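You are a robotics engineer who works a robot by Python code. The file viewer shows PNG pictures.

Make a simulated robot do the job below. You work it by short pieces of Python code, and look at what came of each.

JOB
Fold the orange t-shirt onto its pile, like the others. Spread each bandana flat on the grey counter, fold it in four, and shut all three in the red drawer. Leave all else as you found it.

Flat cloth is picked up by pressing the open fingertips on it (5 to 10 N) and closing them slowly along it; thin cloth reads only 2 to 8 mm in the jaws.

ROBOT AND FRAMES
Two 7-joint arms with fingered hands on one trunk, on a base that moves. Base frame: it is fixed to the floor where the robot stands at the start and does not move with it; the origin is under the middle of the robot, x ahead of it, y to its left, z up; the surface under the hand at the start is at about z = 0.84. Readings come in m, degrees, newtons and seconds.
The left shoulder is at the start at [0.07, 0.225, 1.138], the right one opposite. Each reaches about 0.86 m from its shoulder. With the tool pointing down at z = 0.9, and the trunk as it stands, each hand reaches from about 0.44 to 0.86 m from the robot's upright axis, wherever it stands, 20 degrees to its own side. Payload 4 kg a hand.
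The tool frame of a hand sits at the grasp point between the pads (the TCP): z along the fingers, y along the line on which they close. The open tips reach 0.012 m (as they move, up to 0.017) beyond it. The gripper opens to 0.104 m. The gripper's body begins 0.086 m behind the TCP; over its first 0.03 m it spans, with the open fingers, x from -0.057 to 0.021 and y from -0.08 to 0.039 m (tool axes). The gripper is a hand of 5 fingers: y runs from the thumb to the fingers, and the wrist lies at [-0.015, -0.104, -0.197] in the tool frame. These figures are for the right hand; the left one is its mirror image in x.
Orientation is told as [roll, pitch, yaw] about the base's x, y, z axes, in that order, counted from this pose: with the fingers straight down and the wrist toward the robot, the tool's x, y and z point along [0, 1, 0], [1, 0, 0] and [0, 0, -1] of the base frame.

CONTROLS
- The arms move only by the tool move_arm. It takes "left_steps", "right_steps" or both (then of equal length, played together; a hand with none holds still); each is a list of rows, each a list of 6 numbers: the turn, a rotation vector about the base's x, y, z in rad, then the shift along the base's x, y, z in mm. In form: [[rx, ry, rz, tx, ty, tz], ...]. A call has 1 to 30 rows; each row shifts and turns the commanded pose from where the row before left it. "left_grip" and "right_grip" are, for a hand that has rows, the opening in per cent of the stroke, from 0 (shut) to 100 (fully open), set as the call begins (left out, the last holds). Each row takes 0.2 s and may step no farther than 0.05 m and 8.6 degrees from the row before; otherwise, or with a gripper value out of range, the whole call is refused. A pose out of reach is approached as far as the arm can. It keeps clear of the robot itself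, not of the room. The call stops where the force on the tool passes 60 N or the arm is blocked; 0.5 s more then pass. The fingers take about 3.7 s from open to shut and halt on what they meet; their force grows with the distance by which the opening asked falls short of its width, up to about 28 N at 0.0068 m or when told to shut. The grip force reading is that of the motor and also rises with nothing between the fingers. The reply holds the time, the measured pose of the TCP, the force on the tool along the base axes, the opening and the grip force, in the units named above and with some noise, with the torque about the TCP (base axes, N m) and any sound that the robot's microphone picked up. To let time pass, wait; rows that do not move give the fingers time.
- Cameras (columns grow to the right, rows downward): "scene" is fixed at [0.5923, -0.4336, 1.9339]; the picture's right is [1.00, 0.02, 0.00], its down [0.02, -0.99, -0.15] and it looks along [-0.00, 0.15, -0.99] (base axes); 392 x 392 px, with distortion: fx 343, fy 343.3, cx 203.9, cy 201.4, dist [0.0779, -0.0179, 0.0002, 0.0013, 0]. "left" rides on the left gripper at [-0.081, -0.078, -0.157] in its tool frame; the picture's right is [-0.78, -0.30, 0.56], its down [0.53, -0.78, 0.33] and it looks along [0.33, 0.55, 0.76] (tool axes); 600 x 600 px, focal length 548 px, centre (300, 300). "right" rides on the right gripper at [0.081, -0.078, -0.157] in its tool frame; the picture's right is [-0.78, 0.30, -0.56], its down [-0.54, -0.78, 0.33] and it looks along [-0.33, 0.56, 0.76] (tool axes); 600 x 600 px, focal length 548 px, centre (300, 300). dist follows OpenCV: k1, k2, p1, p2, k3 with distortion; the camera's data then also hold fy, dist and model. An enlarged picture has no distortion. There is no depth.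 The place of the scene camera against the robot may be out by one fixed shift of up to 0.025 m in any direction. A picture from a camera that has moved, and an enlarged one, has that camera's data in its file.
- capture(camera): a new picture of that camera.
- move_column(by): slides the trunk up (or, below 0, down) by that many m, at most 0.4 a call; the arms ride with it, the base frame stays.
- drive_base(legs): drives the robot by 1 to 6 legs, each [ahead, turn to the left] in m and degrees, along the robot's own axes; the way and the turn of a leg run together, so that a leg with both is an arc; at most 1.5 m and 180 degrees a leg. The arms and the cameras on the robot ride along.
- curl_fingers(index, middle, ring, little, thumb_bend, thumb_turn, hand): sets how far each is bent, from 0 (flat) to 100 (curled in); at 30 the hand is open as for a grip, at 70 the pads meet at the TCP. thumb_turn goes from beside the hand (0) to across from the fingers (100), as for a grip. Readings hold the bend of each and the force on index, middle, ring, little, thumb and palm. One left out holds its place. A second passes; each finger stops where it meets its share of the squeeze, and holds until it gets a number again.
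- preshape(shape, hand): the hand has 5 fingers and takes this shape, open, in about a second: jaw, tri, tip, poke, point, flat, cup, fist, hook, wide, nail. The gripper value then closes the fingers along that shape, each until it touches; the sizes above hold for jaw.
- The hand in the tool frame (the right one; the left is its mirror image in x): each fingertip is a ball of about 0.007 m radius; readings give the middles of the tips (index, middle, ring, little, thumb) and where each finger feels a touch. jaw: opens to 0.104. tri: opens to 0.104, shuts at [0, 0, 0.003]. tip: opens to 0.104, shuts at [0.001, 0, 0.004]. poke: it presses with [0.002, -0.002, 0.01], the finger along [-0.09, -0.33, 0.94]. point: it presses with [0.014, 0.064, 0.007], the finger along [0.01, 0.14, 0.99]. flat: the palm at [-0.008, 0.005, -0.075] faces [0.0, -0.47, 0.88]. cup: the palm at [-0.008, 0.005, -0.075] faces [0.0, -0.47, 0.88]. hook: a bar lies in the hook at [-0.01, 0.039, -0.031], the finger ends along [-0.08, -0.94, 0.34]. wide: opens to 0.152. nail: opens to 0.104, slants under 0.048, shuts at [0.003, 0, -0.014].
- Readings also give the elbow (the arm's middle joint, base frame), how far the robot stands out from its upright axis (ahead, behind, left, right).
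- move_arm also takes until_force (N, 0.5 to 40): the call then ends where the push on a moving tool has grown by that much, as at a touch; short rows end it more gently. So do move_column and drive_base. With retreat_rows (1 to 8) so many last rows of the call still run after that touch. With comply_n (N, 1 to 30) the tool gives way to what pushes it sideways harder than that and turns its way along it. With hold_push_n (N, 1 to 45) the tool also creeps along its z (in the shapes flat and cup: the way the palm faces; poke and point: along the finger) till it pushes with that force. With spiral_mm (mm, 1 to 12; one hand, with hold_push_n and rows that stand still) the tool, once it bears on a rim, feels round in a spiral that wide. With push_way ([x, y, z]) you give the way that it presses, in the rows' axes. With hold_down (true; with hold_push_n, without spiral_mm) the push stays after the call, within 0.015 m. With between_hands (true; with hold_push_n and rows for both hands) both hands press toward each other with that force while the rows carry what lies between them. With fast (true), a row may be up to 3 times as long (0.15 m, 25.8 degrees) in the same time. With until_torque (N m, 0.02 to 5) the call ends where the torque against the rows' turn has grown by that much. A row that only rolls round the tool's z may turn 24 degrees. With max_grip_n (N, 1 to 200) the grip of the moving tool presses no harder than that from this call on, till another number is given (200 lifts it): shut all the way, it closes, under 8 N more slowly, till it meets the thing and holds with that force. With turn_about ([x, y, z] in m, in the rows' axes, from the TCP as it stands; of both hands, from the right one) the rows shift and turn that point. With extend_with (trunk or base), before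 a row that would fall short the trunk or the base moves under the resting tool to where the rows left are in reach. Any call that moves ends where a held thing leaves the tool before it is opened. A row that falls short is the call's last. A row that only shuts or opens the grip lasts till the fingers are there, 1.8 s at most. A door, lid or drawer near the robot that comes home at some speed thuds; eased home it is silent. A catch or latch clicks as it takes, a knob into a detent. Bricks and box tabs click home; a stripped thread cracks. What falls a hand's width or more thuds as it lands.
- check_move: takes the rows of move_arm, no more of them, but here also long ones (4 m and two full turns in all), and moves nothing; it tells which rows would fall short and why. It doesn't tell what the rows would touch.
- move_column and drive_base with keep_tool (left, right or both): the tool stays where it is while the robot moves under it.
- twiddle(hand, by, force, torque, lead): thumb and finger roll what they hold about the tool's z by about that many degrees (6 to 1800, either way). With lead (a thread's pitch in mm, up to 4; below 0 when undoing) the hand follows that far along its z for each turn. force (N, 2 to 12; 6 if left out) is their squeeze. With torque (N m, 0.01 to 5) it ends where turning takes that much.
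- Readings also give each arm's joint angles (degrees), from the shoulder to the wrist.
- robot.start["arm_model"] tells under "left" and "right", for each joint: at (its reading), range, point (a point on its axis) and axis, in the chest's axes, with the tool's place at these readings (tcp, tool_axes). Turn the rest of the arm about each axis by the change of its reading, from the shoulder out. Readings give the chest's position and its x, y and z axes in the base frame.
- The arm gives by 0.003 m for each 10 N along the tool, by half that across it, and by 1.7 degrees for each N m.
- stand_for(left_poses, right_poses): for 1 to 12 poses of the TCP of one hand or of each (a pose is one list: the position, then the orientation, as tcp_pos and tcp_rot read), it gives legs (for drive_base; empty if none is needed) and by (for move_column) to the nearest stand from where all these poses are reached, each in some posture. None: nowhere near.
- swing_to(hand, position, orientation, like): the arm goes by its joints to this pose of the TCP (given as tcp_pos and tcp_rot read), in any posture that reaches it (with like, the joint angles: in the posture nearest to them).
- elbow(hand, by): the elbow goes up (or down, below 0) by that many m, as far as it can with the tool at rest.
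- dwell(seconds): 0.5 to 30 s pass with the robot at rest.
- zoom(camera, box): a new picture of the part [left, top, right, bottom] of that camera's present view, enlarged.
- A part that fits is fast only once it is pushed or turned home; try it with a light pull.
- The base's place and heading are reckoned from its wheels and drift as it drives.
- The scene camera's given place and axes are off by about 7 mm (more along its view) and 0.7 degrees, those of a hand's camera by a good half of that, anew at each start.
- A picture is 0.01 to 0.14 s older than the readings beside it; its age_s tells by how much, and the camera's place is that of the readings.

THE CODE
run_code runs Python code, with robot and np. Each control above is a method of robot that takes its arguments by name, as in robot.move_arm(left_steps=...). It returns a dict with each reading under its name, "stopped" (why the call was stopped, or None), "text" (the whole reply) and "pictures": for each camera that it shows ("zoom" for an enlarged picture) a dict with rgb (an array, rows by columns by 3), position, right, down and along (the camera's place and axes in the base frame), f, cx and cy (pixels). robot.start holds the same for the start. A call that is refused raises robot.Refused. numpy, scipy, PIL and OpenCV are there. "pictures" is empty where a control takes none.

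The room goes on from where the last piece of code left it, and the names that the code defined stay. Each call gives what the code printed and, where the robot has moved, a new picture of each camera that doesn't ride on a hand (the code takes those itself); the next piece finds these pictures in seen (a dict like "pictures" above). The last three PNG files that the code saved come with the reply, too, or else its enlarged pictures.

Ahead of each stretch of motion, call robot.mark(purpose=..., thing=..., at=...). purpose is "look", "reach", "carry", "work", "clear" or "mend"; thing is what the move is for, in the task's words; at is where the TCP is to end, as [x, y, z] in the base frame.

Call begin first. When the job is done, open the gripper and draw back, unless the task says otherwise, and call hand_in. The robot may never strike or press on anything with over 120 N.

Request:
begin()

```text
The code runs in /workdir/runs/start0.
clock: 0.0
left_tcp_pos: [0.5812, 0.0374, 1.0436]
left_tcp_rot: [0.0, 0.0, 0.0]
left_ft_force: [0.0, 0.0, 0.0]
left_wrist_torque: [0.0, 0.0, 0.0]
left_opening: 0.1037
left_grip_force: 0.0
left_shape: jaw
left_bend: [30.0, 30.0, 30.0, 30.0, 30.0, 97.0]
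left_finger forces: [0.0, 0.0, 0.0, 0.0, 0.0, 0.0]
left_fingertips: [[-0.0054, 0.0583, 0.0032], [0.0113, 0.0593, 0.0036], [0.0277, 0.0601, 0.0008], [0.0425, 0.0576, -0.0187], [-0.0001, -0.0592, 0.0016]]
left_joint angles: [66.9, 6.7, -39.5, 97.2, 25.9, -115.2, 45.2]
left_elbow: [0.379, 0.251, 1.023]
right_tcp_pos: [0.4305, -0.4333, 0.9909]
right_tcp_rot: [0.0, 0.0, 0.0]
right_ft_force: [0.0, 0.0, 0.0]
right_wrist_torque: [0.0, 0.0, 0.0]
right_opening: 0.1037
right_grip_force: 0.1
right_shape: jaw
right_bend: [30.0, 30.0, 30.0, 30.0, 30.0, 97.0]
right_finger forces: [0.0, 0.0, 0.0, 0.1, 0.1, 0.0]
right_fingertips: [[0.0058, 0.058, 0.0029], [-0.011, 0.0589, 0.0043], [-0.0278, 0.0596, 0.0], [-0.0429, 0.0573, -0.019], [-0.0001, -0.0583, 0.0026]]
right_joint angles: [8.0, 130.0, -27.0, 122.5, 101.8, -22.6, 25.5]
right_elbow: [0.059, -0.484, 1.343]
trunk travel left (down, up): [-0.633, 0.307]
robot x, y, heading: [-0.0008, 0.0014, 0.2]
stands out: [0.66, 0.27, 0.32, 0.56]
chest position: [0.0002, -0.0005, 1.1378]
chest axes: [[1.0, 0.0, -0.0002], [0.0, 1.0, 0.0002], [0.0002, -0.0002, 1.0]]
at 0 s; pictures: scene
```

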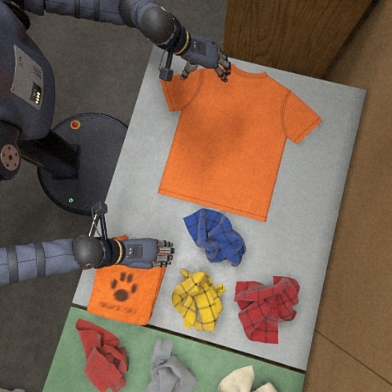

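```python
from PIL import Image
import cv2, json
print(robot.start.keys())
for k,v in robot.start.items():
    if k not in('pictures','text'): print(k,v)
print({k:v for k,v in robot.start['pictures']['scene'].items() if k!='rgb'})
def sv(p,n): Image.fromarray(p['rgb']).save(n)
r=robot.zoom(camera='scene',box=[0,0,392,392]); print(r['text']); p=r['pictures']['zoom']; print(p['rgb'].shape,{k:v for k,v in p.items() if k!='rgb'}); sv(p,'a.png')
L=robot.capture(camera='left')['pictures']['left']; sv(L,'l.png')
R=robot.capture(camera='right')['pictures']['right']; sv(R,'r.png')
```

```text
dict_keys(['stopped', 'text', 'clock', 'left_tcp_pos', 'left_tcp_rot', 'left_ft_force', 'left_wrist_torque', 'left_opening', 'left_grip_force', 'left_shape', 'left_bend', 'left_finger forces', 'left_fingertips', 'left_joint angles', 'left_elbow', 'right_tcp_pos', 'right_tcp_rot', 'right_ft_force', 'right_wrist_torque', 'right_opening', 'right_grip_force', 'right_shape', 'right_bend', 'right_finger forces', 'right_fingertips', 'right_joint angles', 'right_elbow', 'trunk travel left (down, up)', 'robot x, y, heading', 'stands out', 'chest position', 'chest axes', 'pictures', 'arm_model'])
stopped None
clock 0.0
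left_tcp_pos [0.5812, 0.0374, 1.0436]
left_tcp_rot [0.0, 0.0, 0.0]
left_ft_force [0.0, 0.0, 0.0]
left_wrist_torque [0.0, 0.0, 0.0]
left_opening 0.1037
left_grip_force 0.0
left_shape jaw
left_bend [30.0, 30.0, 30.0, 30.0, 30.0, 97.0]
left_finger forces [0.0, 0.0, 0.0, 0.0, 0.0, 0.0]
left_fingertips [[-0.0054, 0.0583, 0.0032], [0.0113, 0.0593, 0.0036], [0.0277, 0.0601, 0.0008], [0.0425, 0.0576, -0.0187], [-0.0001, -0.0592, 0.0016]]
left_joint angles [66.9, 6.7, -39.5, 97.2, 25.9, -115.2, 45.2]
left_elbow [0.379, 0.251, 1.023]
right_tcp_pos [0.4305, -0.4333, 0.9909]
right_tcp_rot [0.0, 0.0, 0.0]
right_ft_force [0.0, 0.0, 0.0]
right_wrist_torque [0.0, 0.0, 0.0]
right_opening 0.1037
right_grip_force 0.1
right_shape jaw
right_bend [30.0, 30.0, 30.0, 30.0, 30.0, 97.0]
right_finger forces [0.0, 0.0, 0.0, 0.1, 0.1, 0.0]
right_fingertips [[0.0058, 0.058, 0.0029], [-0.011, 0.0589, 0.0043], [-0.0278, 0.0596, 0.0], [-0.0429, 0.0573, -0.019], [-0.0001, -0.0583, 0.0026]]
right_joint angles [8.0, 130.0, -27.0, 122.5, 101.8, -22.6, 25.5]
right_elbow [0.059, -0.484, 1.343]
trunk travel left (down, up) [-0.633, 0.307]
robot x, y, heading [-0.0008, 0.0014, 0.2]
stands out [0.66, 0.27, 0.32, 0.56]
chest position [0.0002, -0.0005, 1.1378]
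chest axes [[1.0, 0.0, -0.0002], [0.0, 1.0, 0.0002], [0.0002, -0.0002, 1.0]]
arm_model {'left': {'at': [66.89, 6.72, -39.54, 97.18, 25.9, -115.19, 45.19], 'range': [[-66.0, 170.0], [-23.0, 147.0], [-147.0, 147.0], [2.0, 144.0], [-164.0, 164.0], [-115.0, 115.0], [-172.0, 172.0]], 'point': [[0.0698, 0.1552, 0.0001], [0.0698, 0.2252, 0.0], [0.1603, 0.2368, -0.0385], [0.3787, 0.2511, -0.115], [0.4229, 0.1882, -0.0492], [0.4765, 0.0529, 0.1033], [0.5096, 0.053, 0.0594]], 'axis': [[0.0, -1.0, 0.0002], [0.3924, 0.0001, 0.9198], [-0.9135, -0.1169, 0.3897], [-0.1668, -0.766, -0.6208], [-0.2541, 0.6417, -0.7236], [-0.5662, -0.7052, -0.4267], [-0.6014, -0.0005, 0.7989]], 'slides': [False, False, False, False, False, False, False], 'tcp': [0.5809, 0.038, -0.094], 'tool_axes': [[-0.0009, 1.0, -0.0001], [1.0, 0.0009, -0.0005], [-0.0005, -0.0001, -1.0]]}, 'right': {'at': [7.98, 129.99, -26.96, 122.53, 101.77, -22.63, 25.49], 'range': [[-66.0, 170.0], [-23.0, 147.0], [-147.0, 147.0], [2.0, 144.0], [-164.0, 164.0], [-115.0, 115.0], [-172.0, 172.0]], 'point': [[0.0698, -0.1548, 0.0001], [0.0698, -0.2248, 0.0001], [0.061, -0.3007, 0.0631], [0.059, -0.4835, 0.2058], [0.1501, -0.483, 0.1618], [0.3257, -0.4479, 0.0505], [0.3588, -0.4479, 0.0066]], 'axis': [[0.0, -1.0, 0.0002], [-0.9903, 0.0, -0.139], [-0.0893, -0.7661, 0.6365], [0.354, 0.5729, 0.7392], [0.8329, 0.1664, -0.5278], [0.3442, -0.9025, 0.2587], [0.6021, 0.0008, -0.7984]], 'slides': [False, False, False, False, False, False, False], 'tcp': [0.4302, -0.4328, -0.1467], 'tool_axes': [[-0.0007, 1.0, 0.0005], [1.0, 0.0007, 0.0004], [0.0004, 0.0005, -1.0]]}}
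{'position': array([ 0.5923, -0.4336,  1.9339]), 'right': array([0.9999, 0.0171, 0.    ]), 'down': array([ 0.0169, -0.9889, -0.1474]), 'along': array([-0.0025,  0.1474, -0.9891]), 'f': 343.0, 'cx': 203.9, 'cy': 201.4, 'fy': 343.3, 'dist': array([ 0.0779, -0.0179,  0.0002,  0.0013,  0.    ]), 'model': 'radial', 'age_s': 0.074}
1.02 times; it has an f, cx and cy of its own
(392, 392, 3) {'position': array([ 0.5923, -0.4336,  1.9339]), 'right': array([0.9999, 0.0171, 0.    ]), 'down': array([ 0.0169, -0.9889, -0.1474]), 'along': array([-0.0025,  0.1474, -0.9891]), 'f': 350.8, 'cx': 203.9, 'cy': 201.1, 'age_s': 0.074}
at 0 s; pictures: a.png, l.png, r.png
```

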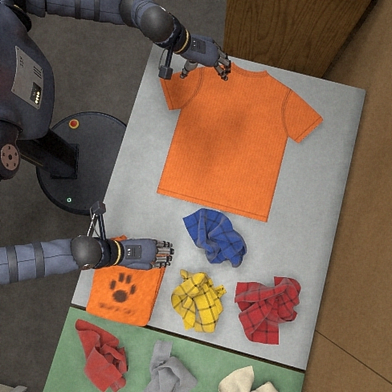

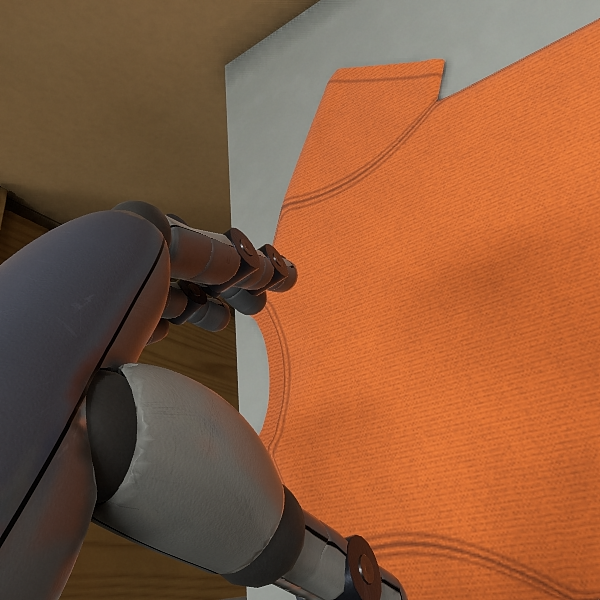

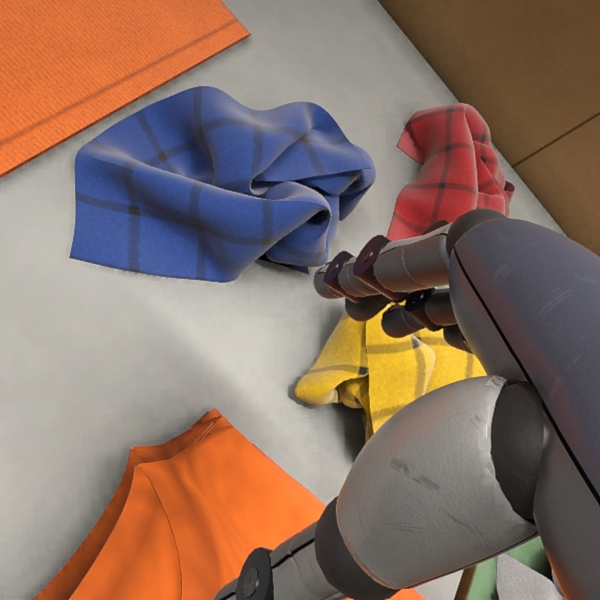

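```python
def zoom(box,name,cam='scene',size=900):
    p=robot.zoom(camera=cam,box=box)['pictures']['zoom']
    im=Image.fromarray(p['rgb']); 
    if size: im=im.resize((size,int(size*im.size[1]/im.size[0])),Image.LANCZOS)
    im.save(name); return p
z1=zoom([70,220,190,340],'a.png')
z2=zoom([150,190,320,360],'b.png')
z3=zoom([140,40,340,240],'c.png')
print(z1['rgb'].shape)
```

```text
(392, 392, 3)
at 0 s; pictures: a.png, b.png, c.png
```

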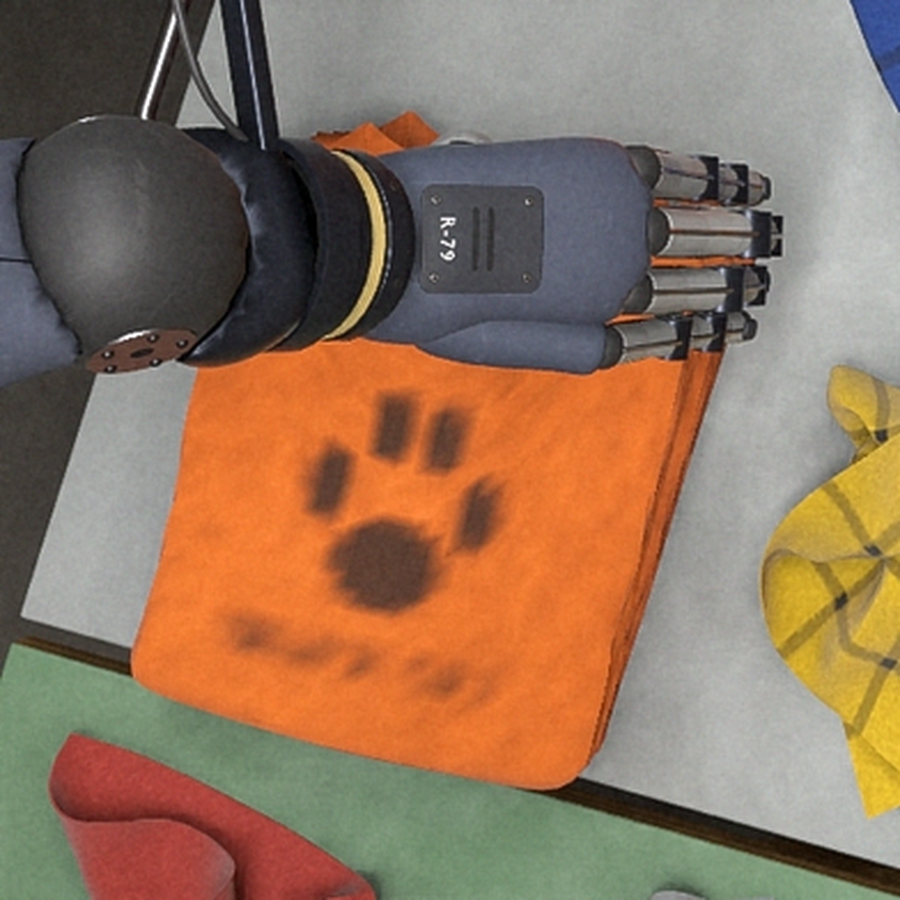

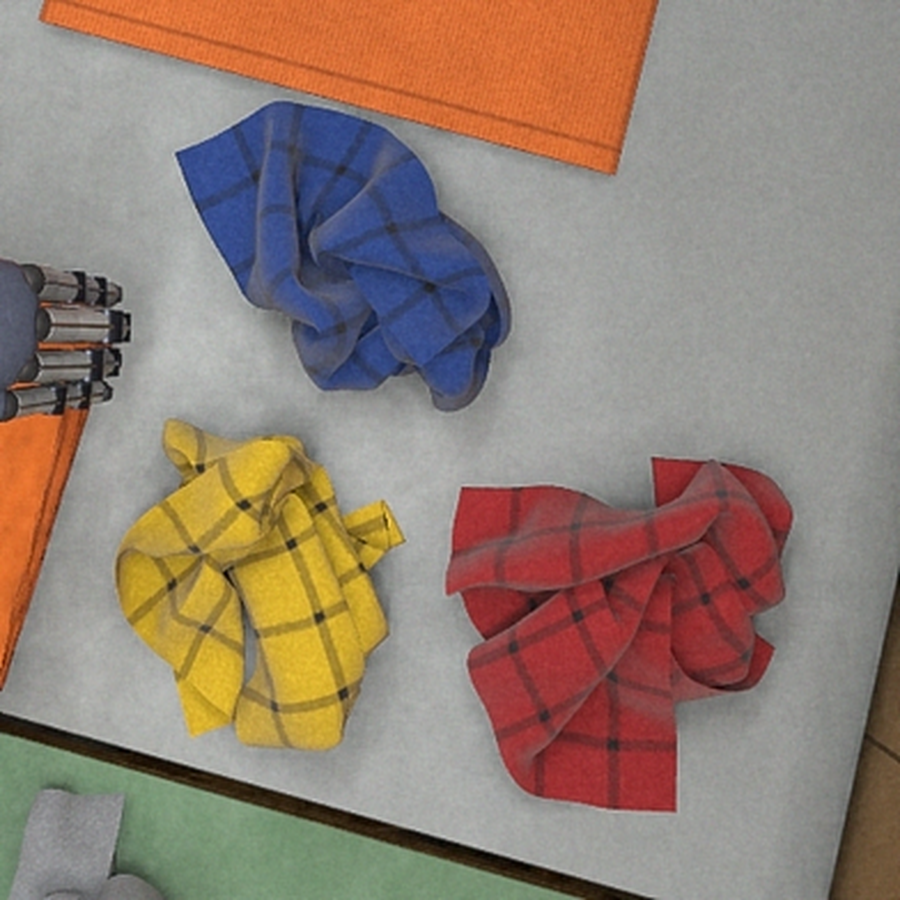

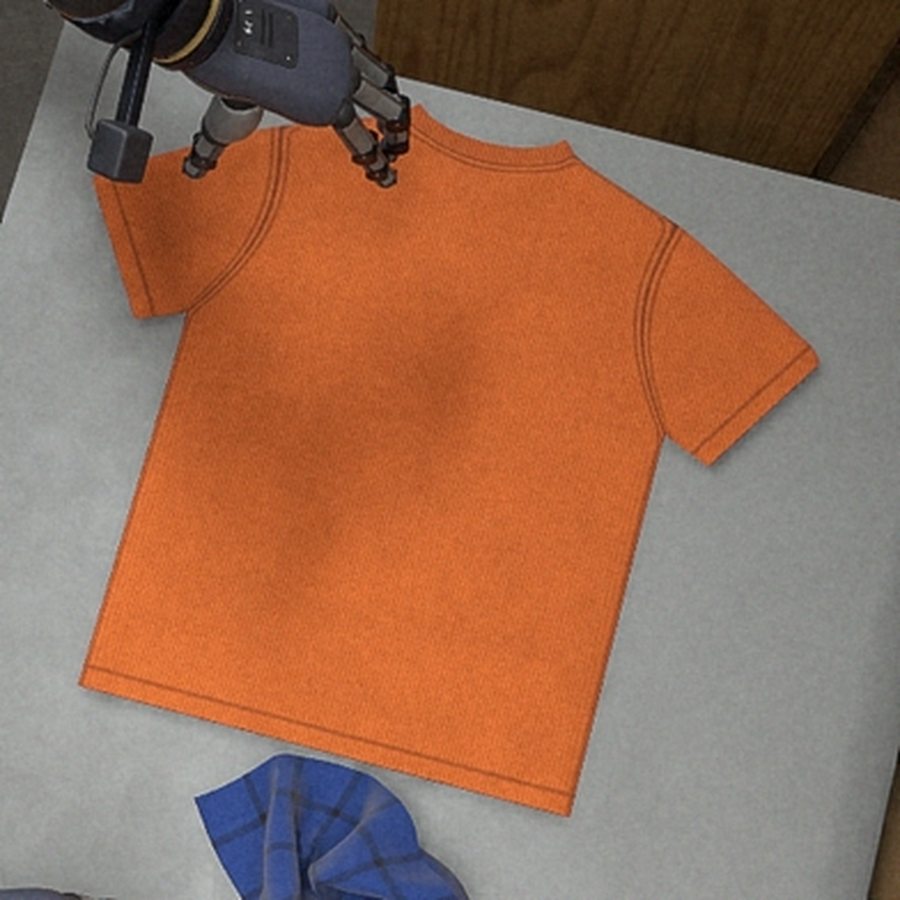

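```python
from scipy.spatial.transform import Rotation as Rot
from PIL import ImageDraw
def ray(p,u,v):
    if 'dist' in p and p['dist'] is not None:
        K=np.array([[p['f'],0,p['cx']],[0,p.get('fy',p['f']),p['cy']],[0,0,1.]])
        x,y=cv2.undistortPoints(np.array([[[u,v]]],float),K,np.array(p['dist']))[0,0]
    else:
        x=(u-p['cx'])/p['f']; y=(v-p['cy'])/p['f']
    d=np.array(p['right'])*x+np.array(p['down'])*y+np.array(p['along'])
    return np.array(p['position']),d/np.linalg.norm(d)
def px2w(p,u,v,z):
    o,d=ray(p,u,v); return o+d*(z-o[2])/d[2]
def w2px(p,P):
    P=np.asarray(P,float)-np.array(p['position'])
    zc=P@np.array(p['along']); x=P@np.array(p['right'])/zc; y=P@np.array(p['down'])/zc
    if 'dist' in p and p['dist'] is not None:
        k1,k2,p1,p2,k3=p['dist']; r2=x*x+y*y; f=1+k1*r2+k2*r2*r2+k3*r2**3
        x,y=x*f+2*p1*x*y+p2*(r2+2*x*x), y*f+p1*(r2+2*y*y)+2*p2*x*y
    u=p['f']*x+p['cx']; v=p.get('fy',p['f'])*y+p['cy']
    u=np.where(zc>0.01,u,-1e4)
    return np.stack([u,v],-1)
def tri(obs):
    A=np.zeros((3,3));b=np.zeros(3)
    for p,u,v in obs:
        o,d=ray(p,u,v); M=np.eye(3)-np.outer(d,d); A+=M;b+=M@o
    X=np.linalg.solve(A,b)
    return X,[float(np.linalg.norm(np.cross(X-ray(p,u,v)[0],ray(p,u,v)[1]))) for p,u,v in obs]
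S0=robot.start['pictures']['scene']
Z=0.84
def z2s(p,u,v,size=900): return (u+.5)*392/size-.5,(v+.5)*392/size-.5
for n,(u,v) in dict(hemL=(80,685),hemR=(571,816),pitL=(187,316),pitR=(664,436),slL1=(137,318),slL2=(94,178),slR1=(711,465),slR2=(820,363),nL=(416,103),nR=(567,142),shL=(280,127),shR=(672,222)).items():
    print(n,px2w(z3,*z2s(z3,u,v),Z).round(3))
for n,(u,v) in dict(c1=(154,45),c2=(366,90),c3=(306,370),c4=(72,303)).items():
    print(n,px2w(S0,u,v,Z).round(3))
# triangulate
print(tri([(z3,*z2s(z3,711,465)),(L,440,100)]))
print(tri([(z3,*z2s(z3,711,465)),(L,445,60)]))
print(tri([(z3,*z2s(z3,820,363)),(L,334,69)]))
print(tri([(z3,*z2s(z3,571,816)),(R,250,35)]))
print(tri([(z2,*z2s(z2,176,153)),(R,70,257)]))
for n,(u,v) in dict(a=(445,60),b=(334,69),c=(440,100),corner=(226,66)).items(): print(n,px2w(L,u,v,Z).round(3))
for n,(u,v) in dict(hem=(250,35),blue=(70,257)).items(): print(n,px2w(R,u,v,Z).round(3))
print(px2w(z2,*z2s(z2,176,153),Z))
```

```text
hemL [ 0.439 -0.246  0.84 ]
hemR [ 0.788 -0.333  0.84 ]
pitL [0.508 0.032 0.84 ]
pitR [ 0.859 -0.054  0.84 ]
slL1 [0.471 0.03  0.84 ]
slL2 [0.436 0.139 0.84 ]
slR1 [ 0.892 -0.075  0.84 ]
slR2 [0.974 0.004 0.84 ]
nL [0.676 0.204 0.84 ]
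nR [0.79  0.174 0.84 ]
shL [0.574 0.183 0.84 ]
shR [0.868 0.112 0.84 ]
c1 [0.41  0.264 0.84 ]
c2 [1.119 0.111 0.84 ]
c3 [ 0.898 -0.766  0.84 ]
c4 [ 0.193 -0.59   0.84 ]
(array([ 0.89919735, -0.06901167,  0.7998071 ]), [0.007344824331795869, 0.007344824331795886])
(array([ 0.88473412, -0.08646267,  0.8501646 ]), [0.008411499574412526, 0.00841149957441241])
(array([ 0.96784479, -0.0067531 ,  0.85088177]), [0.005927787541265406, 0.005927787541265564])
(array([ 0.78769877, -0.34340618,  0.83632178]), [0.010716013174539855, 0.010716013174539879])
(array([ 0.52137179, -0.33176724,  0.81948808]), [0.008783248780249117, 0.008783248780249263])
a [ 0.888 -0.094  0.84 ]
b [ 0.977 -0.011  0.84 ]
c [ 0.854 -0.072  0.84 ]
corner [1.116 0.095 0.84 ]
hem [ 0.78  -0.354  0.84 ]
blue [ 0.51  -0.341  0.84 ]
[ 0.52357105 -0.32502985  0.84      ]
at 0 s; pictures: none, as the robot has not moved
```

```python
R0=np.array([[0,1,0],[1,0,0],[0,0,-1.]]).T
def rpy2R(r): return Rot.from_euler('xyz',r,degrees=True).as_matrix()@R0
def tips(st,h):
    return np.array(st[h+'_tcp_pos'])+np.array(st[h+'_fingertips'])@rpy2R(st[h+'_tcp_rot']).T
st=robot.start
def over(p,pts,name,size=900):
    im=Image.fromarray(p['rgb']).resize((size,size),Image.LANCZOS); d=ImageDraw.Draw(im); s=size/p['rgb'].shape[1]
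    for P in pts:
        u,v=(w2px(p,P)+.5)*s-.5
        d.ellipse([u-4,v-4,u+4,v+4],outline=(0,255,0)); print(np.round(P,4),round(u),round(v))
    im.save(name)
za=zoom([170,35,240,105],'a.png'); over(za,tips(st,'left'),'a.png')
zb=zoom([120,215,190,285],'b.png'); over(zb,tips(st,'right'),'b.png')
over(L,tips(st,'left'),'c.png')
```

```text
[0.6395 0.032  1.0404] 694 599
[0.6405 0.0487 1.04  ] 700 527
[0.6413 0.0651 1.0428] 705 449
[0.6388 0.0799 1.0623] 699 335
[0.522  0.0373 1.042 ] 147 563
[ 0.4885 -0.4275  0.988 ] 589 449
[ 0.4894 -0.4443  0.9866] 592 529
[ 0.4901 -0.4611  0.9909] 590 610
[ 0.4878 -0.4762  1.0099] 566 687
[ 0.3722 -0.4334  0.9883] 38 467
[0.6395 0.032  1.0404] 410 405
[0.6405 0.0487 1.04  ] 365 436
[0.6413 0.0651 1.0428] 315 462
[0.6388 0.0799 1.0623] 229 475
[0.522  0.0373 1.042 ] 548 872
at 0 s; pictures: a.png, b.png, c.png
```

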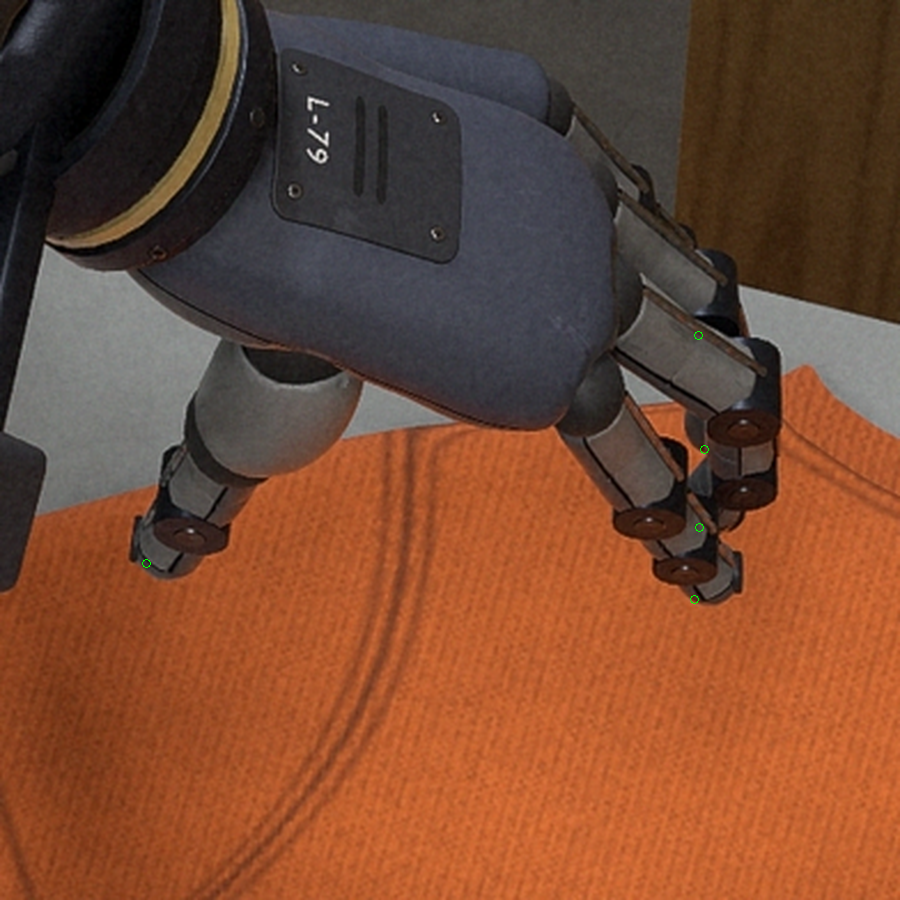

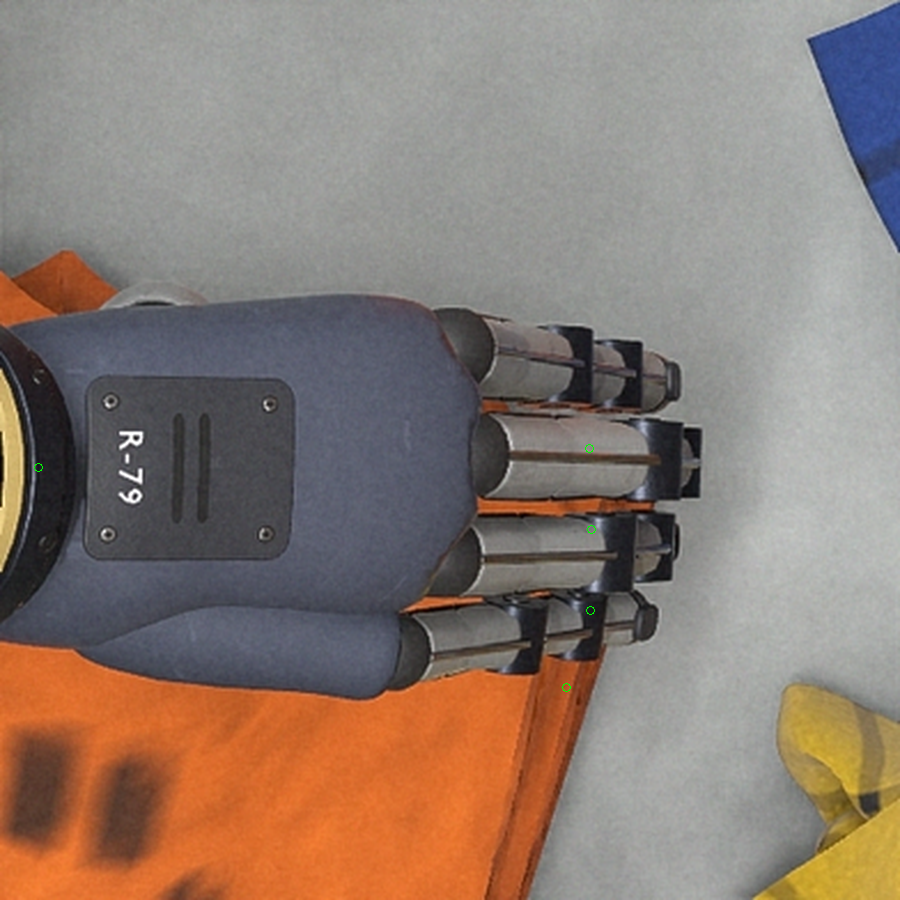

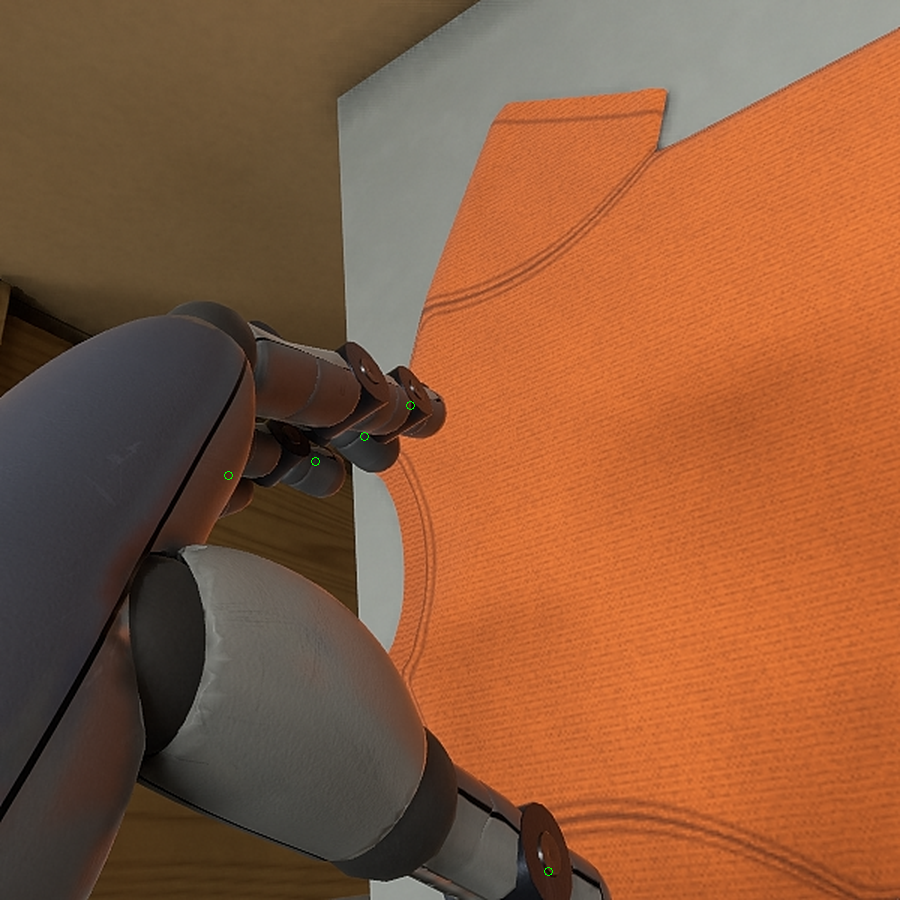

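```python
_=zoom([60,120,170,230],'a.png')
_=zoom([200,0,392,192],'b.png')
_=zoom([0,240,152,392],'c.png')
```

```text
at 0 s; pictures: a.png, b.png, c.png
```

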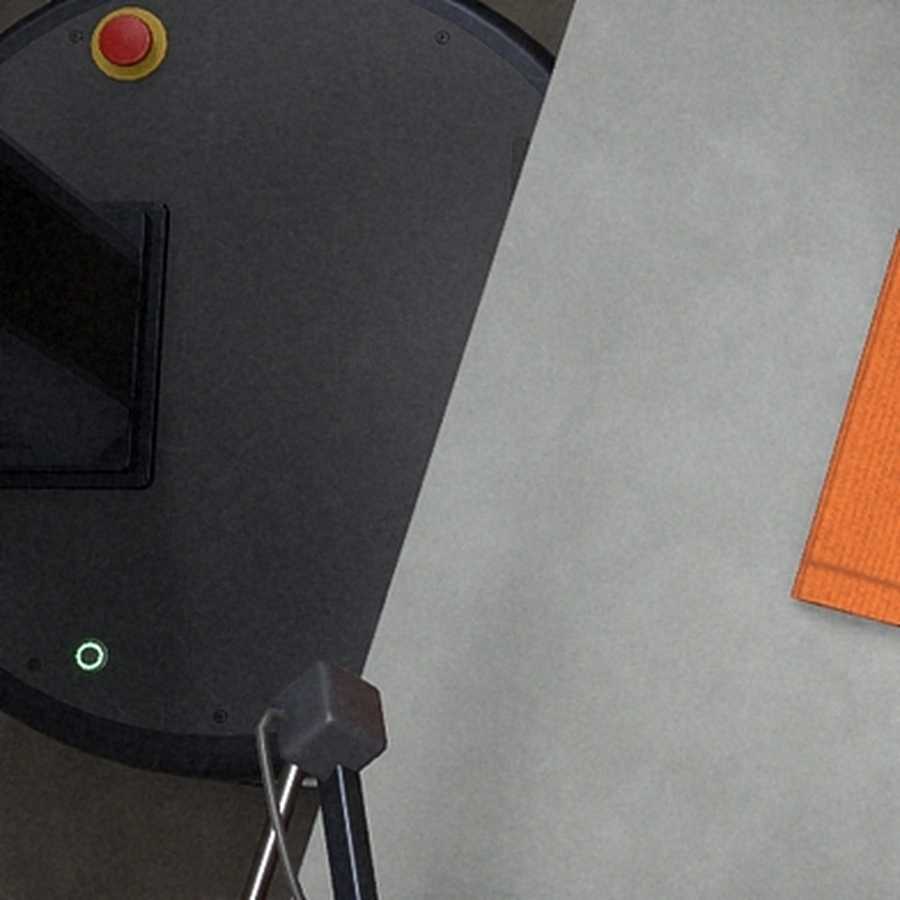

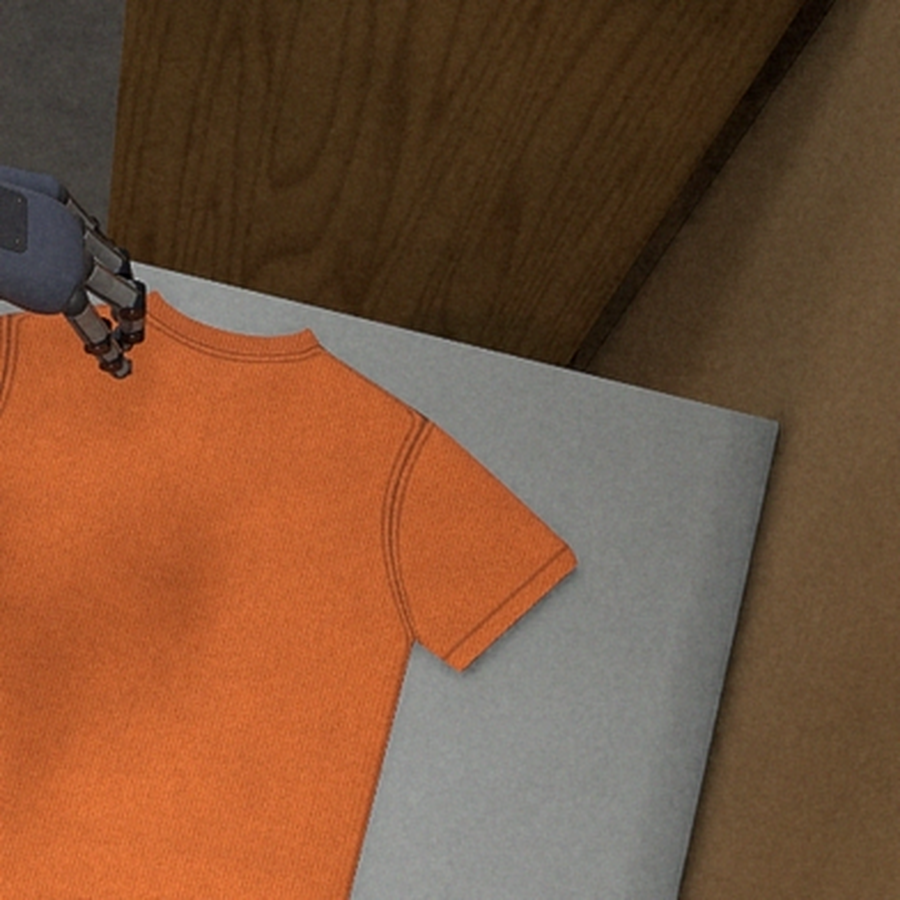

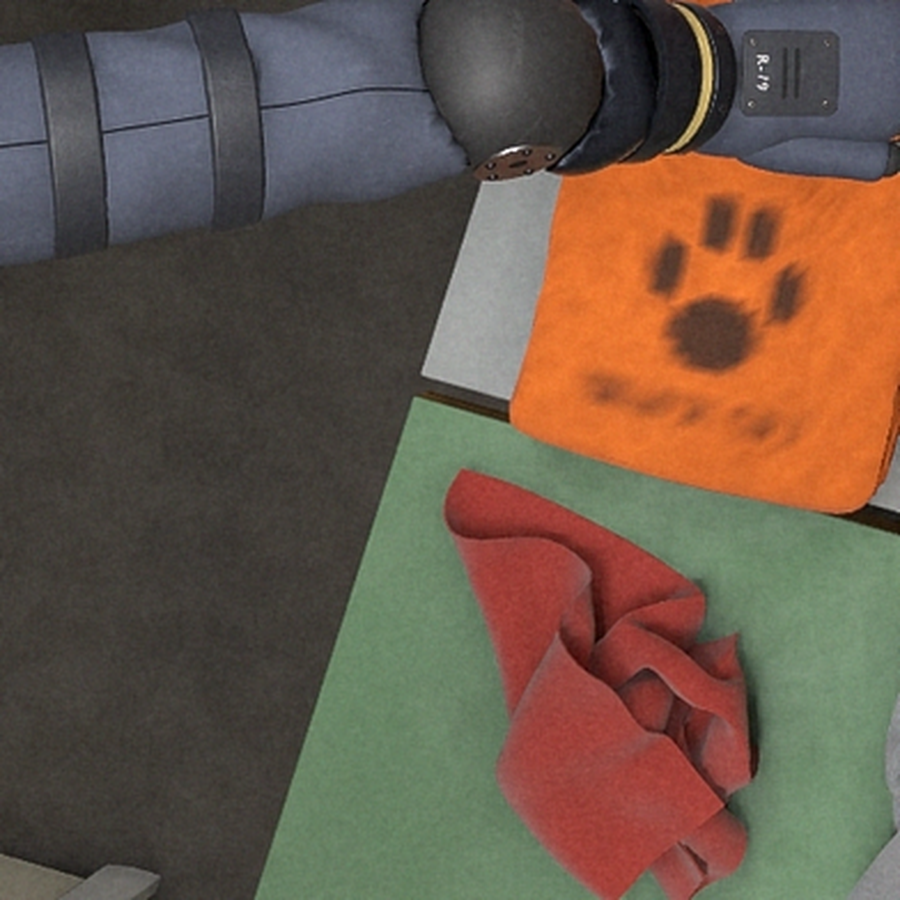

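```python
from scipy.optimize import least_squares
def adj(p,c):
    q=dict(p); M=np.array([p['right'],p['down'],p['along']]).T
    M2=M@Rot.from_rotvec(c[3:6]).as_matrix()
    q['position']=np.array(p['position'])+M@c[:3]; q['right'],q['down'],q['along']=M2.T
    return q
# observations: (cam, pic, uv, point id or xyz)
OBS=[]
tl=tips(st,'left'); tr=tips(st,'right')
OBS+=[('scene',za,z2s(za,712,577),tl[0]),('scene',za,z2s(za,167,551),tl[4]),('scene',zb,z2s(zb,652,383),tr[0]),('scene',zb,z2s(zb,628,618),tr[3])]
OBS+=[('left',L,(422/1.5,413/1.5),tl[0]),('left',L,(376/1.5,449/1.5),tl[1]),('left',L,(323/1.5,474/1.5),tl[2])]
OBS+=[('right',R,(329,282),tr[0]),('right',R,(361,305),tr[1]),('right',R,(397,321),tr[2])]
TP={'sl1':[('scene',z3,z2s(z3,711,465)),('left',L,(444.5,59.5))],
    'pit':[('scene',z3,z2s(z3,664,436)),('left',L,(439,101))],
    'cor':[('scene',S0,(366.5,89.5)),('left',L,(225.5,65.5))],
    'hem':[('scene',z3,z2s(z3,571,816)),('right',R,(250,35))],
    'blue':[('scene',z2,z2s(z2,176,153)),('right',R,(70,257))]}
ZT=0.84; ZS=0.004
CAL={k:np.zeros(6) for k in('scene','left','right')}
def calib():
    global CAL
    keys=list(TP)
    def res(x):
        C={'scene':x[:6],'left':x[6:12],'right':x[12:18]}; z=x[18]; r=[]
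        r+=list(x[:3]/0.015)+list(x[3:6]/0.008)+list(x[6:9]/0.003)+list(x[9:12]/0.006)+list(x[12:15]/0.003)+list(x[15:18]/0.006)+[(z-ZT)/ZS]
        def e(c,p,uv,P,s):
            q=adj(p,C[c]); o,d=ray(q,*uv); v=P-o; return list(np.cross(v,d)/s)
        for c,p,uv,P in OBS: r+=e(c,p,uv,P,0.0012)
        for i,k in enumerate(keys):
            P=np.array([x[19+2*i],x[20+2*i],z+0.002])
            for c,p,uv in TP[k]: r+=e(c,p,uv,P,0.0015)
        return np.array(r)
    x0=np.r_[np.zeros(18),ZT,np.concatenate([px2w(TP[k][0][1],*TP[k][0][2],ZT)[:2] for k in keys])]
    s=least_squares(res,x0); x=s.x
    CAL={'scene':x[:6],'left':x[6:12],'right':x[12:18]}
    print({k:v.round(4) for k,v in CAL.items()},'z',x[18],'cost',s.cost, np.abs(s.fun).max())
calib()
S=adj(S0,CAL['scene'])
cs=[px2w(S,u,v,Z) for u,v in [(154,45),(366.5,89.5),(306,370),(71.5,303.5)]]
print(np.round(cs,4))
for i in range(4):
    d=cs[(i+1)%4]-cs[i]; print(np.degrees(np.arctan2(d[1],d[0])),np.linalg.norm(d))
```

```text
{'scene': array([-0.0046,  0.0082, -0.0227, -0.0035, -0.0043,  0.0129]), 'left': array([-0.002 , -0.0026,  0.002 ,  0.0004, -0.0048,  0.0029]), 'right': array([-0.0023, -0.0036,  0.0015,  0.0044, -0.0005,  0.0013])} z 0.8408604241542669 cost 8.678484963935789 1.6136310630169266
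[[ 0.4045  0.2632  0.84  ]
 [ 1.1235  0.0983  0.84  ]
 [ 0.8883 -0.7915  0.84  ]
 [ 0.1701 -0.605   0.84  ]]
-12.917229915253163 0.7376500457147657
-104.80819068409203 0.9203312327313053
165.4439255071421 0.7420175896556692
74.88839910908094 0.8992682918933317
at 0 s; pictures: none, as the robot has not moved
```

```python
TH=np.radians(-14.7); THd=-14.7
U=np.array([np.cos(TH),np.sin(TH),0]); V=np.array([-np.sin(TH),np.cos(TH),0]); W=np.array([0,0,1.])
def c2b(u,v,z): return U*u+V*v+W*z
def b2c(P): P=np.asarray(P); return np.array([P@U,P@V,P[2]])
def cz(box):
    return adj(robot.zoom(camera='scene',box=box)['pictures']['zoom'],CAL['scene'])
def cap(h):
    return adj(robot.capture(camera=h)['pictures'][h],CAL[h])
def rect(p,u0,u1,v0,v1,z,res):
    us=np.arange(u1,u0,-res); vs=np.arange(v1,v0,-res)
    UU,VV=np.meshgrid(us,vs,indexing='ij')
    P=UU[...,None]*U+VV[...,None]*V+z*W
    uv=w2px(p,P).astype(np.float32); H,Wd=p['rgb'].shape[:2]
    m=(uv[...,0]>=0)&(uv[...,0]<=Wd-1)&(uv[...,1]>=0)&(uv[...,1]<=H-1)
    return cv2.remap(p['rgb'],uv[...,0],uv[...,1],cv2.INTER_CUBIC),m
def grid(img,u0,u1,v0,v1,res,step,name,marks=()):
    im=Image.fromarray(img).convert('RGBA'); ov=Image.new('RGBA',im.size,(0,0,0,0)); d=ImageDraw.Draw(ov)
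    for u in np.arange(np.ceil(u0/step)*step,u1,step):
        y=(u1-u)/res; d.line([0,y,im.size[0],y],fill=(255,255,255,50)); d.text((2,y-11),'%.2f'%u,fill=(0,255,255,255))
    for v in np.arange(np.ceil(v0/step)*step,v1,step):
        x=(v1-v)/res; d.line([x,0,x,im.size[1]],fill=(255,255,255,50)); d.text((x+2,2),'%.2f'%v,fill=(0,255,255,255))
    for m in marks:
        x=(v1-m[1])/res; y=(u1-m[0])/res; d.ellipse([x-3,y-3,x+3,y+3],outline=(0,255,0,255))
    Image.alpha_composite(im,ov).convert('RGB').save(name)
def top(u0,u1,v0,v1,name='t.png',z=None,res=None,step=0.05,marks=(),tile=90):
    z=Z if z is None else z
    res=res or max(u1-u0,v1-v0)/1000
    S=adj(S0,CAL['scene'])
    c=np.array([w2px(S,c2b(u,v,z)) for u in(u0,u1) for v in(v0,v1)])
    lo=np.clip(c.min(0)-6,0,392); hi=np.clip(c.max(0)+6,0,392)
    n=np.ceil((hi-lo)/tile).astype(int); out=None
    for i in range(n[0]):
        for j in range(n[1]):
            a=lo+(hi-lo)/n*[i,j]-4; b=lo+(hi-lo)/n*[i+1,j+1]+4
            a=np.clip(a,0,392); b=np.clip(b,0,392)
            p=cz([int(a[0]),int(a[1]),int(b[0]),int(b[1])]); img,m=rect(p,u0,u1,v0,v1,z,res)
            if out is None: out=np.zeros_like(img)
            out[m]=img[m]
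    grid(out,u0,u1,v0,v1,res,step,name,marks); print('top: u=%.3f-row*%.5f, v=%.3f-col*%.5f'%(u1,res,v1,res))
    return out
t0=top(0.2,1.15,-0.62,0.42,'t.png',res=0.001)
```

```text
top: u=1.150-row*0.00100, v=0.420-col*0.00100
at 0 s; pictures: t.png
```

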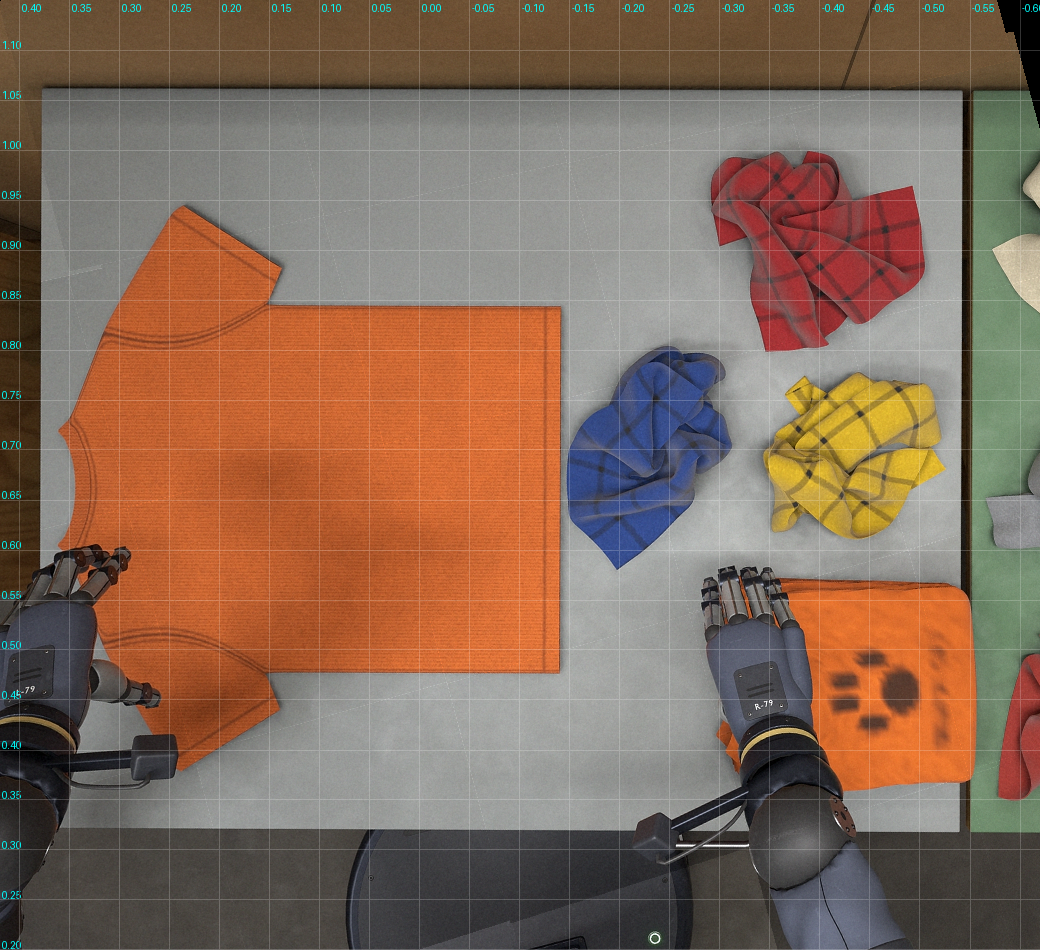

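```python
AM=robot.start['arm_model']
def fk(h,q,full=False):
    m=AM[h]; R=np.eye(3); t=np.zeros(3); pts=[]; axs=[]
    for i in range(7):
        a=np.array(m['axis'][i]); a=a/np.linalg.norm(a); p=np.array(m['point'][i])
        pts.append(R@p+t); axs.append(R@a)
        Ri=Rot.from_rotvec(a*np.radians(q[i]-m['at'][i])).as_matrix()
        t=t+R@(p-Ri@p); R=R@Ri
    P=R@np.array(m['tcp'])+t; M=R@np.array(m['tool_axes']).T
    return (P,M,np.array(pts),np.array(axs)) if full else (P,M)
def ik(h,P,M,q0,w=0.002,it=60):
    rg=np.array(AM[h]['range']); q=np.array(q0,float)
    for k in range(it):
        p,m,pts,axs=fk(h,q,True)
        e=np.r_[P-p,0.3*Rot.from_matrix(M@m.T).as_rotvec()]
        if np.linalg.norm(e)<3e-4: break
        J=np.vstack([np.cross(axs,p-pts).T,0.3*axs.T])
        free=np.ones(7,bool)
        for _ in range(3):
            Jf=J*free; dq=Jf.T@np.linalg.solve(Jf@Jf.T+w*w*np.eye(6)+1e-2*(e@e)*np.eye(6),e)
            bad=((q<=rg[:,0]+2.01)&(dq<0))|((q>=rg[:,1]-2.01)&(dq>0))
            if not bad.any(): break
            free&=~bad
        dq=np.degrees(dq); dq*=min(1,15/max(1e-9,np.abs(dq).max()))
        q=np.clip(q+dq,rg[:,0]+2,rg[:,1]-2)
    return q,np.linalg.norm(e)
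def Rc(yaw=0,pitch=0,roll=0):
    # orientation in counter frame: yaw about z from +u; pitch>0: fingers lean forward; roll about the hand's forward axis (>0: fingers point left)
    return (Rot.from_euler('z',THd+yaw,degrees=True)*Rot.from_euler('x',roll,degrees=True)*Rot.from_euler('y',-pitch,degrees=True)).as_matrix()@R0
QS={'left':[[20,100,-27,110,90,-22,25],[40,40,-30,80,40,-60,30],st['left_joint angles']],'right':[st['right_joint angles'],[40,40,-30,80,40,-60,30]]}
def reach(h,c,M,base=(0,0,0),zc=1.138,seeds=None):
    # base: (u,v,heading relative to +u)
    Rb=Rot.from_euler('z',THd+base[2],degrees=True).as_matrix(); o=c2b(base[0],base[1],zc)
    best=None
    for q0 in seeds or QS[h]:
        q,e=ik(h,Rb.T@(c2b(*c)-o),Rb.T@M,q0)
        if best is None or e<best[1]-1e-3: best=(q,e)
    q,e=best; el=b2c(Rb@fk(h,q,True)[2][3]+o)
    return round(e,4),q.round(0),el.round(2)
for base in [(0,0,14.7),(0,0,0),(0.03,0,-10)]:
  for zc in (1.138,1.25):
    print('base',base,zc)
    for h,c in [('left',(0.42,0.2,0.85)),('left',(0.30,0.2,0.86)),('left',(0.79,0.2,0.85)),('left',(0.90,0.2,0.85)),('right',(0.5,-0.12,0.85)),('right',(0.38,-0.12,0.85)),('right',(0.70,-0.12,0.85)),('right',(0.82,-0.12,0.85))]:
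        print(h,c,*reach(h,c,Rc(),base,zc))
```

```text
base (0, 0, 14.7) 1.138
left (0.42, 0.2, 0.85) 0.0 [ 38.  33. -51. 128.  26. -93.  49.] [0.15 0.44 0.92]
left (0.3, 0.2, 0.86) 0.0393 [   3.   -1.  -21.  142.   -4. -111.    4.] [0.05 0.23 0.81]
left (0.79, 0.2, 0.85) 0.0466 [ 74. -10. -53.  19.  37. -51.  14.] [0.33 0.24 1.06]
left (0.9, 0.2, 0.85) 0.1409 [ 74. -10. -58.  19.  37. -44.  17.] [0.33 0.24 1.06]
right (0.5, -0.12, 0.85) 0.0 [-57. 134.  29. 133.  39. -60. 119.] [ 0.39 -0.37  1.25]
right (0.38, -0.12, 0.85) 0.0536 [-64. 142.  33. 142.  40. -71. 131.] [ 0.41 -0.32  1.24]
right (0.7, -0.12, 0.85) 0.0 [ 45.  37. -36.  89.  28. -81.  42.] [ 0.37 -0.33  0.96]
right (0.82, -0.12, 0.85) 0.0002 [ 63.  24. -39.  48.  30. -65.  26.] [ 0.43 -0.25  1.01]
base (0, 0, 14.7) 1.25
left (0.42, 0.2, 0.85) 0.0 [ 24.  32. -53. 117.  13. -77.  45.] [0.09 0.42 0.99]
left (0.3, 0.2, 0.86) 0.0002 [ 13.  45. -59. 138.   3. -80.  56.] [0.02 0.47 1.01]
left (0.79, 0.2, 0.85) 0.0733 [ 65.  -9. -66.  19.  41. -40.  20.] [0.32 0.25 1.12]
left (0.9, 0.2, 0.85) 0.163 [ 67.  -8. -73.  19.  44. -33.  25.] [0.32 0.25 1.13]
right (0.5, -0.12, 0.85) 0.0 [ 11.  45. -37. 122.  10. -81.  63.] [ 0.24 -0.4   1.02]
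right (0.38, -0.12, 0.85) 0.0 [ -6.  47. -40. 139.  -5. -87.  71.] [ 0.18 -0.43  1.02]
right (0.7, -0.12, 0.85) 0.0 [ 37.  33. -38.  80.  22. -67.  43.] [ 0.34 -0.32  1.03]
right (0.82, -0.12, 0.85) 0.0 [ 59.  18. -39.  30.  28. -48.  23.] [ 0.42 -0.21  1.1 ]
base (0, 0, 0) 1.138
left (0.42, 0.2, 0.85) 0.0 [ 26.  52. -41. 139.  28. -92.  59.] [0.18 0.48 0.95]
left (0.3, 0.2, 0.86) 0.0885 [ 25.  53. -44. 142.  32. -96.  63.] [0.17 0.48 0.96]
left (0.79, 0.2, 0.85) 0.0002 [ 70.  11. -46.  35.  36. -58.  17.] [0.38 0.28 1.04]
left (0.9, 0.2, 0.85) 0.0898 [ 75.   6. -56.  20.  42. -48.  15.] [0.39 0.24 1.06]
right (0.5, -0.12, 0.85) 0.0 [ 37.  30. -46. 121.  20. -98.  53.] [ 0.26 -0.38  0.91]
right (0.38, -0.12, 0.85) 0.0042 [  10.   16.  -33.  142.   -3. -112.   35.] [ 0.14 -0.3   0.83]
right (0.7, -0.12, 0.85) 0.0002 [ 56.  16. -45.  72.  25. -76.  36.] [ 0.34 -0.3   0.97]
right (0.82, -0.12, 0.85) 0.0244 [ 80.  -7. -51.   4.  40. -47.  14.] [ 0.39 -0.17  1.09]
base (0, 0, 0) 1.25
left (0.42, 0.2, 0.85) 0.0 [ 14.  50. -47. 128.  12. -75.  61.] [0.14 0.47 1.04]
left (0.3, 0.2, 0.86) 0.0164 [  69.   58. -130.  142.   -2.  -79.  111.] [0.24 0.5  1.17]
left (0.79, 0.2, 0.85) 0.0101 [ 67.   7. -65.  20.  51. -40.  17.] [0.38 0.25 1.13]
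left (0.9, 0.2, 0.85) 0.1137 [ 67.   7. -72.  20.  51. -36.  22.] [0.38 0.25 1.13]
right (0.5, -0.12, 0.85) 0.0003 [ 24.  29. -48. 111.   9. -81.  52.] [ 0.2  -0.37  0.99]
right (0.38, -0.12, 0.85) 0.0 [ 10.  35. -51. 131.  -2. -88.  59.] [ 0.13 -0.4   0.98]
right (0.7, -0.12, 0.85) 0.0 [ 49.  13. -47.  61.  20. -62.  36.] [ 0.32 -0.28  1.05]
right (0.82, -0.12, 0.85) 0.043 [ 66.   1. -65.  22.  40. -41.  29.] [ 0.38 -0.21  1.13]
base (0.03, 0, -10) 1.138
left (0.42, 0.2, 0.85) 0.0429 [ 31.  75. -52. 142.  34. -78.  76.] [0.25 0.51 1.06]
left (0.3, 0.2, 0.86) 0.1405 [ 39.  92. -79. 142.  29. -49.  81.] [0.2  0.53 1.14]
left (0.79, 0.2, 0.85) 0.0 [ 56.  34. -40.  67.  36. -69.  28.] [0.41 0.34 0.99]
left (0.9, 0.2, 0.85) 0.0269 [ 75.  17. -52.  21.  45. -52.  11.] [0.46 0.24 1.07]
right (0.5, -0.12, 0.85) 0.0001 [ 40.  20. -53. 119.  18. -98.  50.] [ 0.25 -0.37  0.9 ]
right (0.38, -0.12, 0.85) 0.0002 [  30.   25.  -57.  141.   11. -110.   57.] [ 0.2  -0.38  0.88]
right (0.7, -0.12, 0.85) 0.0 [ 58.   5. -50.  68.  24. -75.  35.] [ 0.34 -0.3   0.97]
right (0.82, -0.12, 0.85) 0.0373 [ 79. -17. -53.   4.  38. -47.  16.] [ 0.38 -0.17  1.09]
base (0.03, 0, -10) 1.25
left (0.42, 0.2, 0.85) 0.0001 [ 15.  70. -62. 138.   4. -72.  87.] [0.23 0.5  1.13]
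left (0.3, 0.2, 0.86) 0.0448 [  62.   61. -143.  142.  -21.  -86.  126.] [0.33 0.47 1.16]
left (0.79, 0.2, 0.85) 0.0001 [ 49.  29. -41.  56.  31. -55.  27.] [0.39 0.32 1.07]
left (0.9, 0.2, 0.85) 0.057 [ 66.  17. -62.  20.  51. -40.  17.] [0.44 0.24 1.13]
right (0.5, -0.12, 0.85) 0.0 [ 27.  21. -55. 109.   7. -82.  48.] [ 0.19 -0.36  0.98]
right (0.38, -0.12, 0.85) 0.0001 [ 13.  28. -58. 129.  -4. -88.  53.] [ 0.11 -0.38  0.96]
right (0.7, -0.12, 0.85) 0.0001 [ 51.   2. -52.  57.  19. -61.  34.] [ 0.32 -0.28  1.05]
right (0.82, -0.12, 0.85) 0.064 [ 69. -17. -65.   4.  41. -36.  21.] [ 0.37 -0.17  1.14]
at 0 s; pictures: none, as the robot has not moved
```

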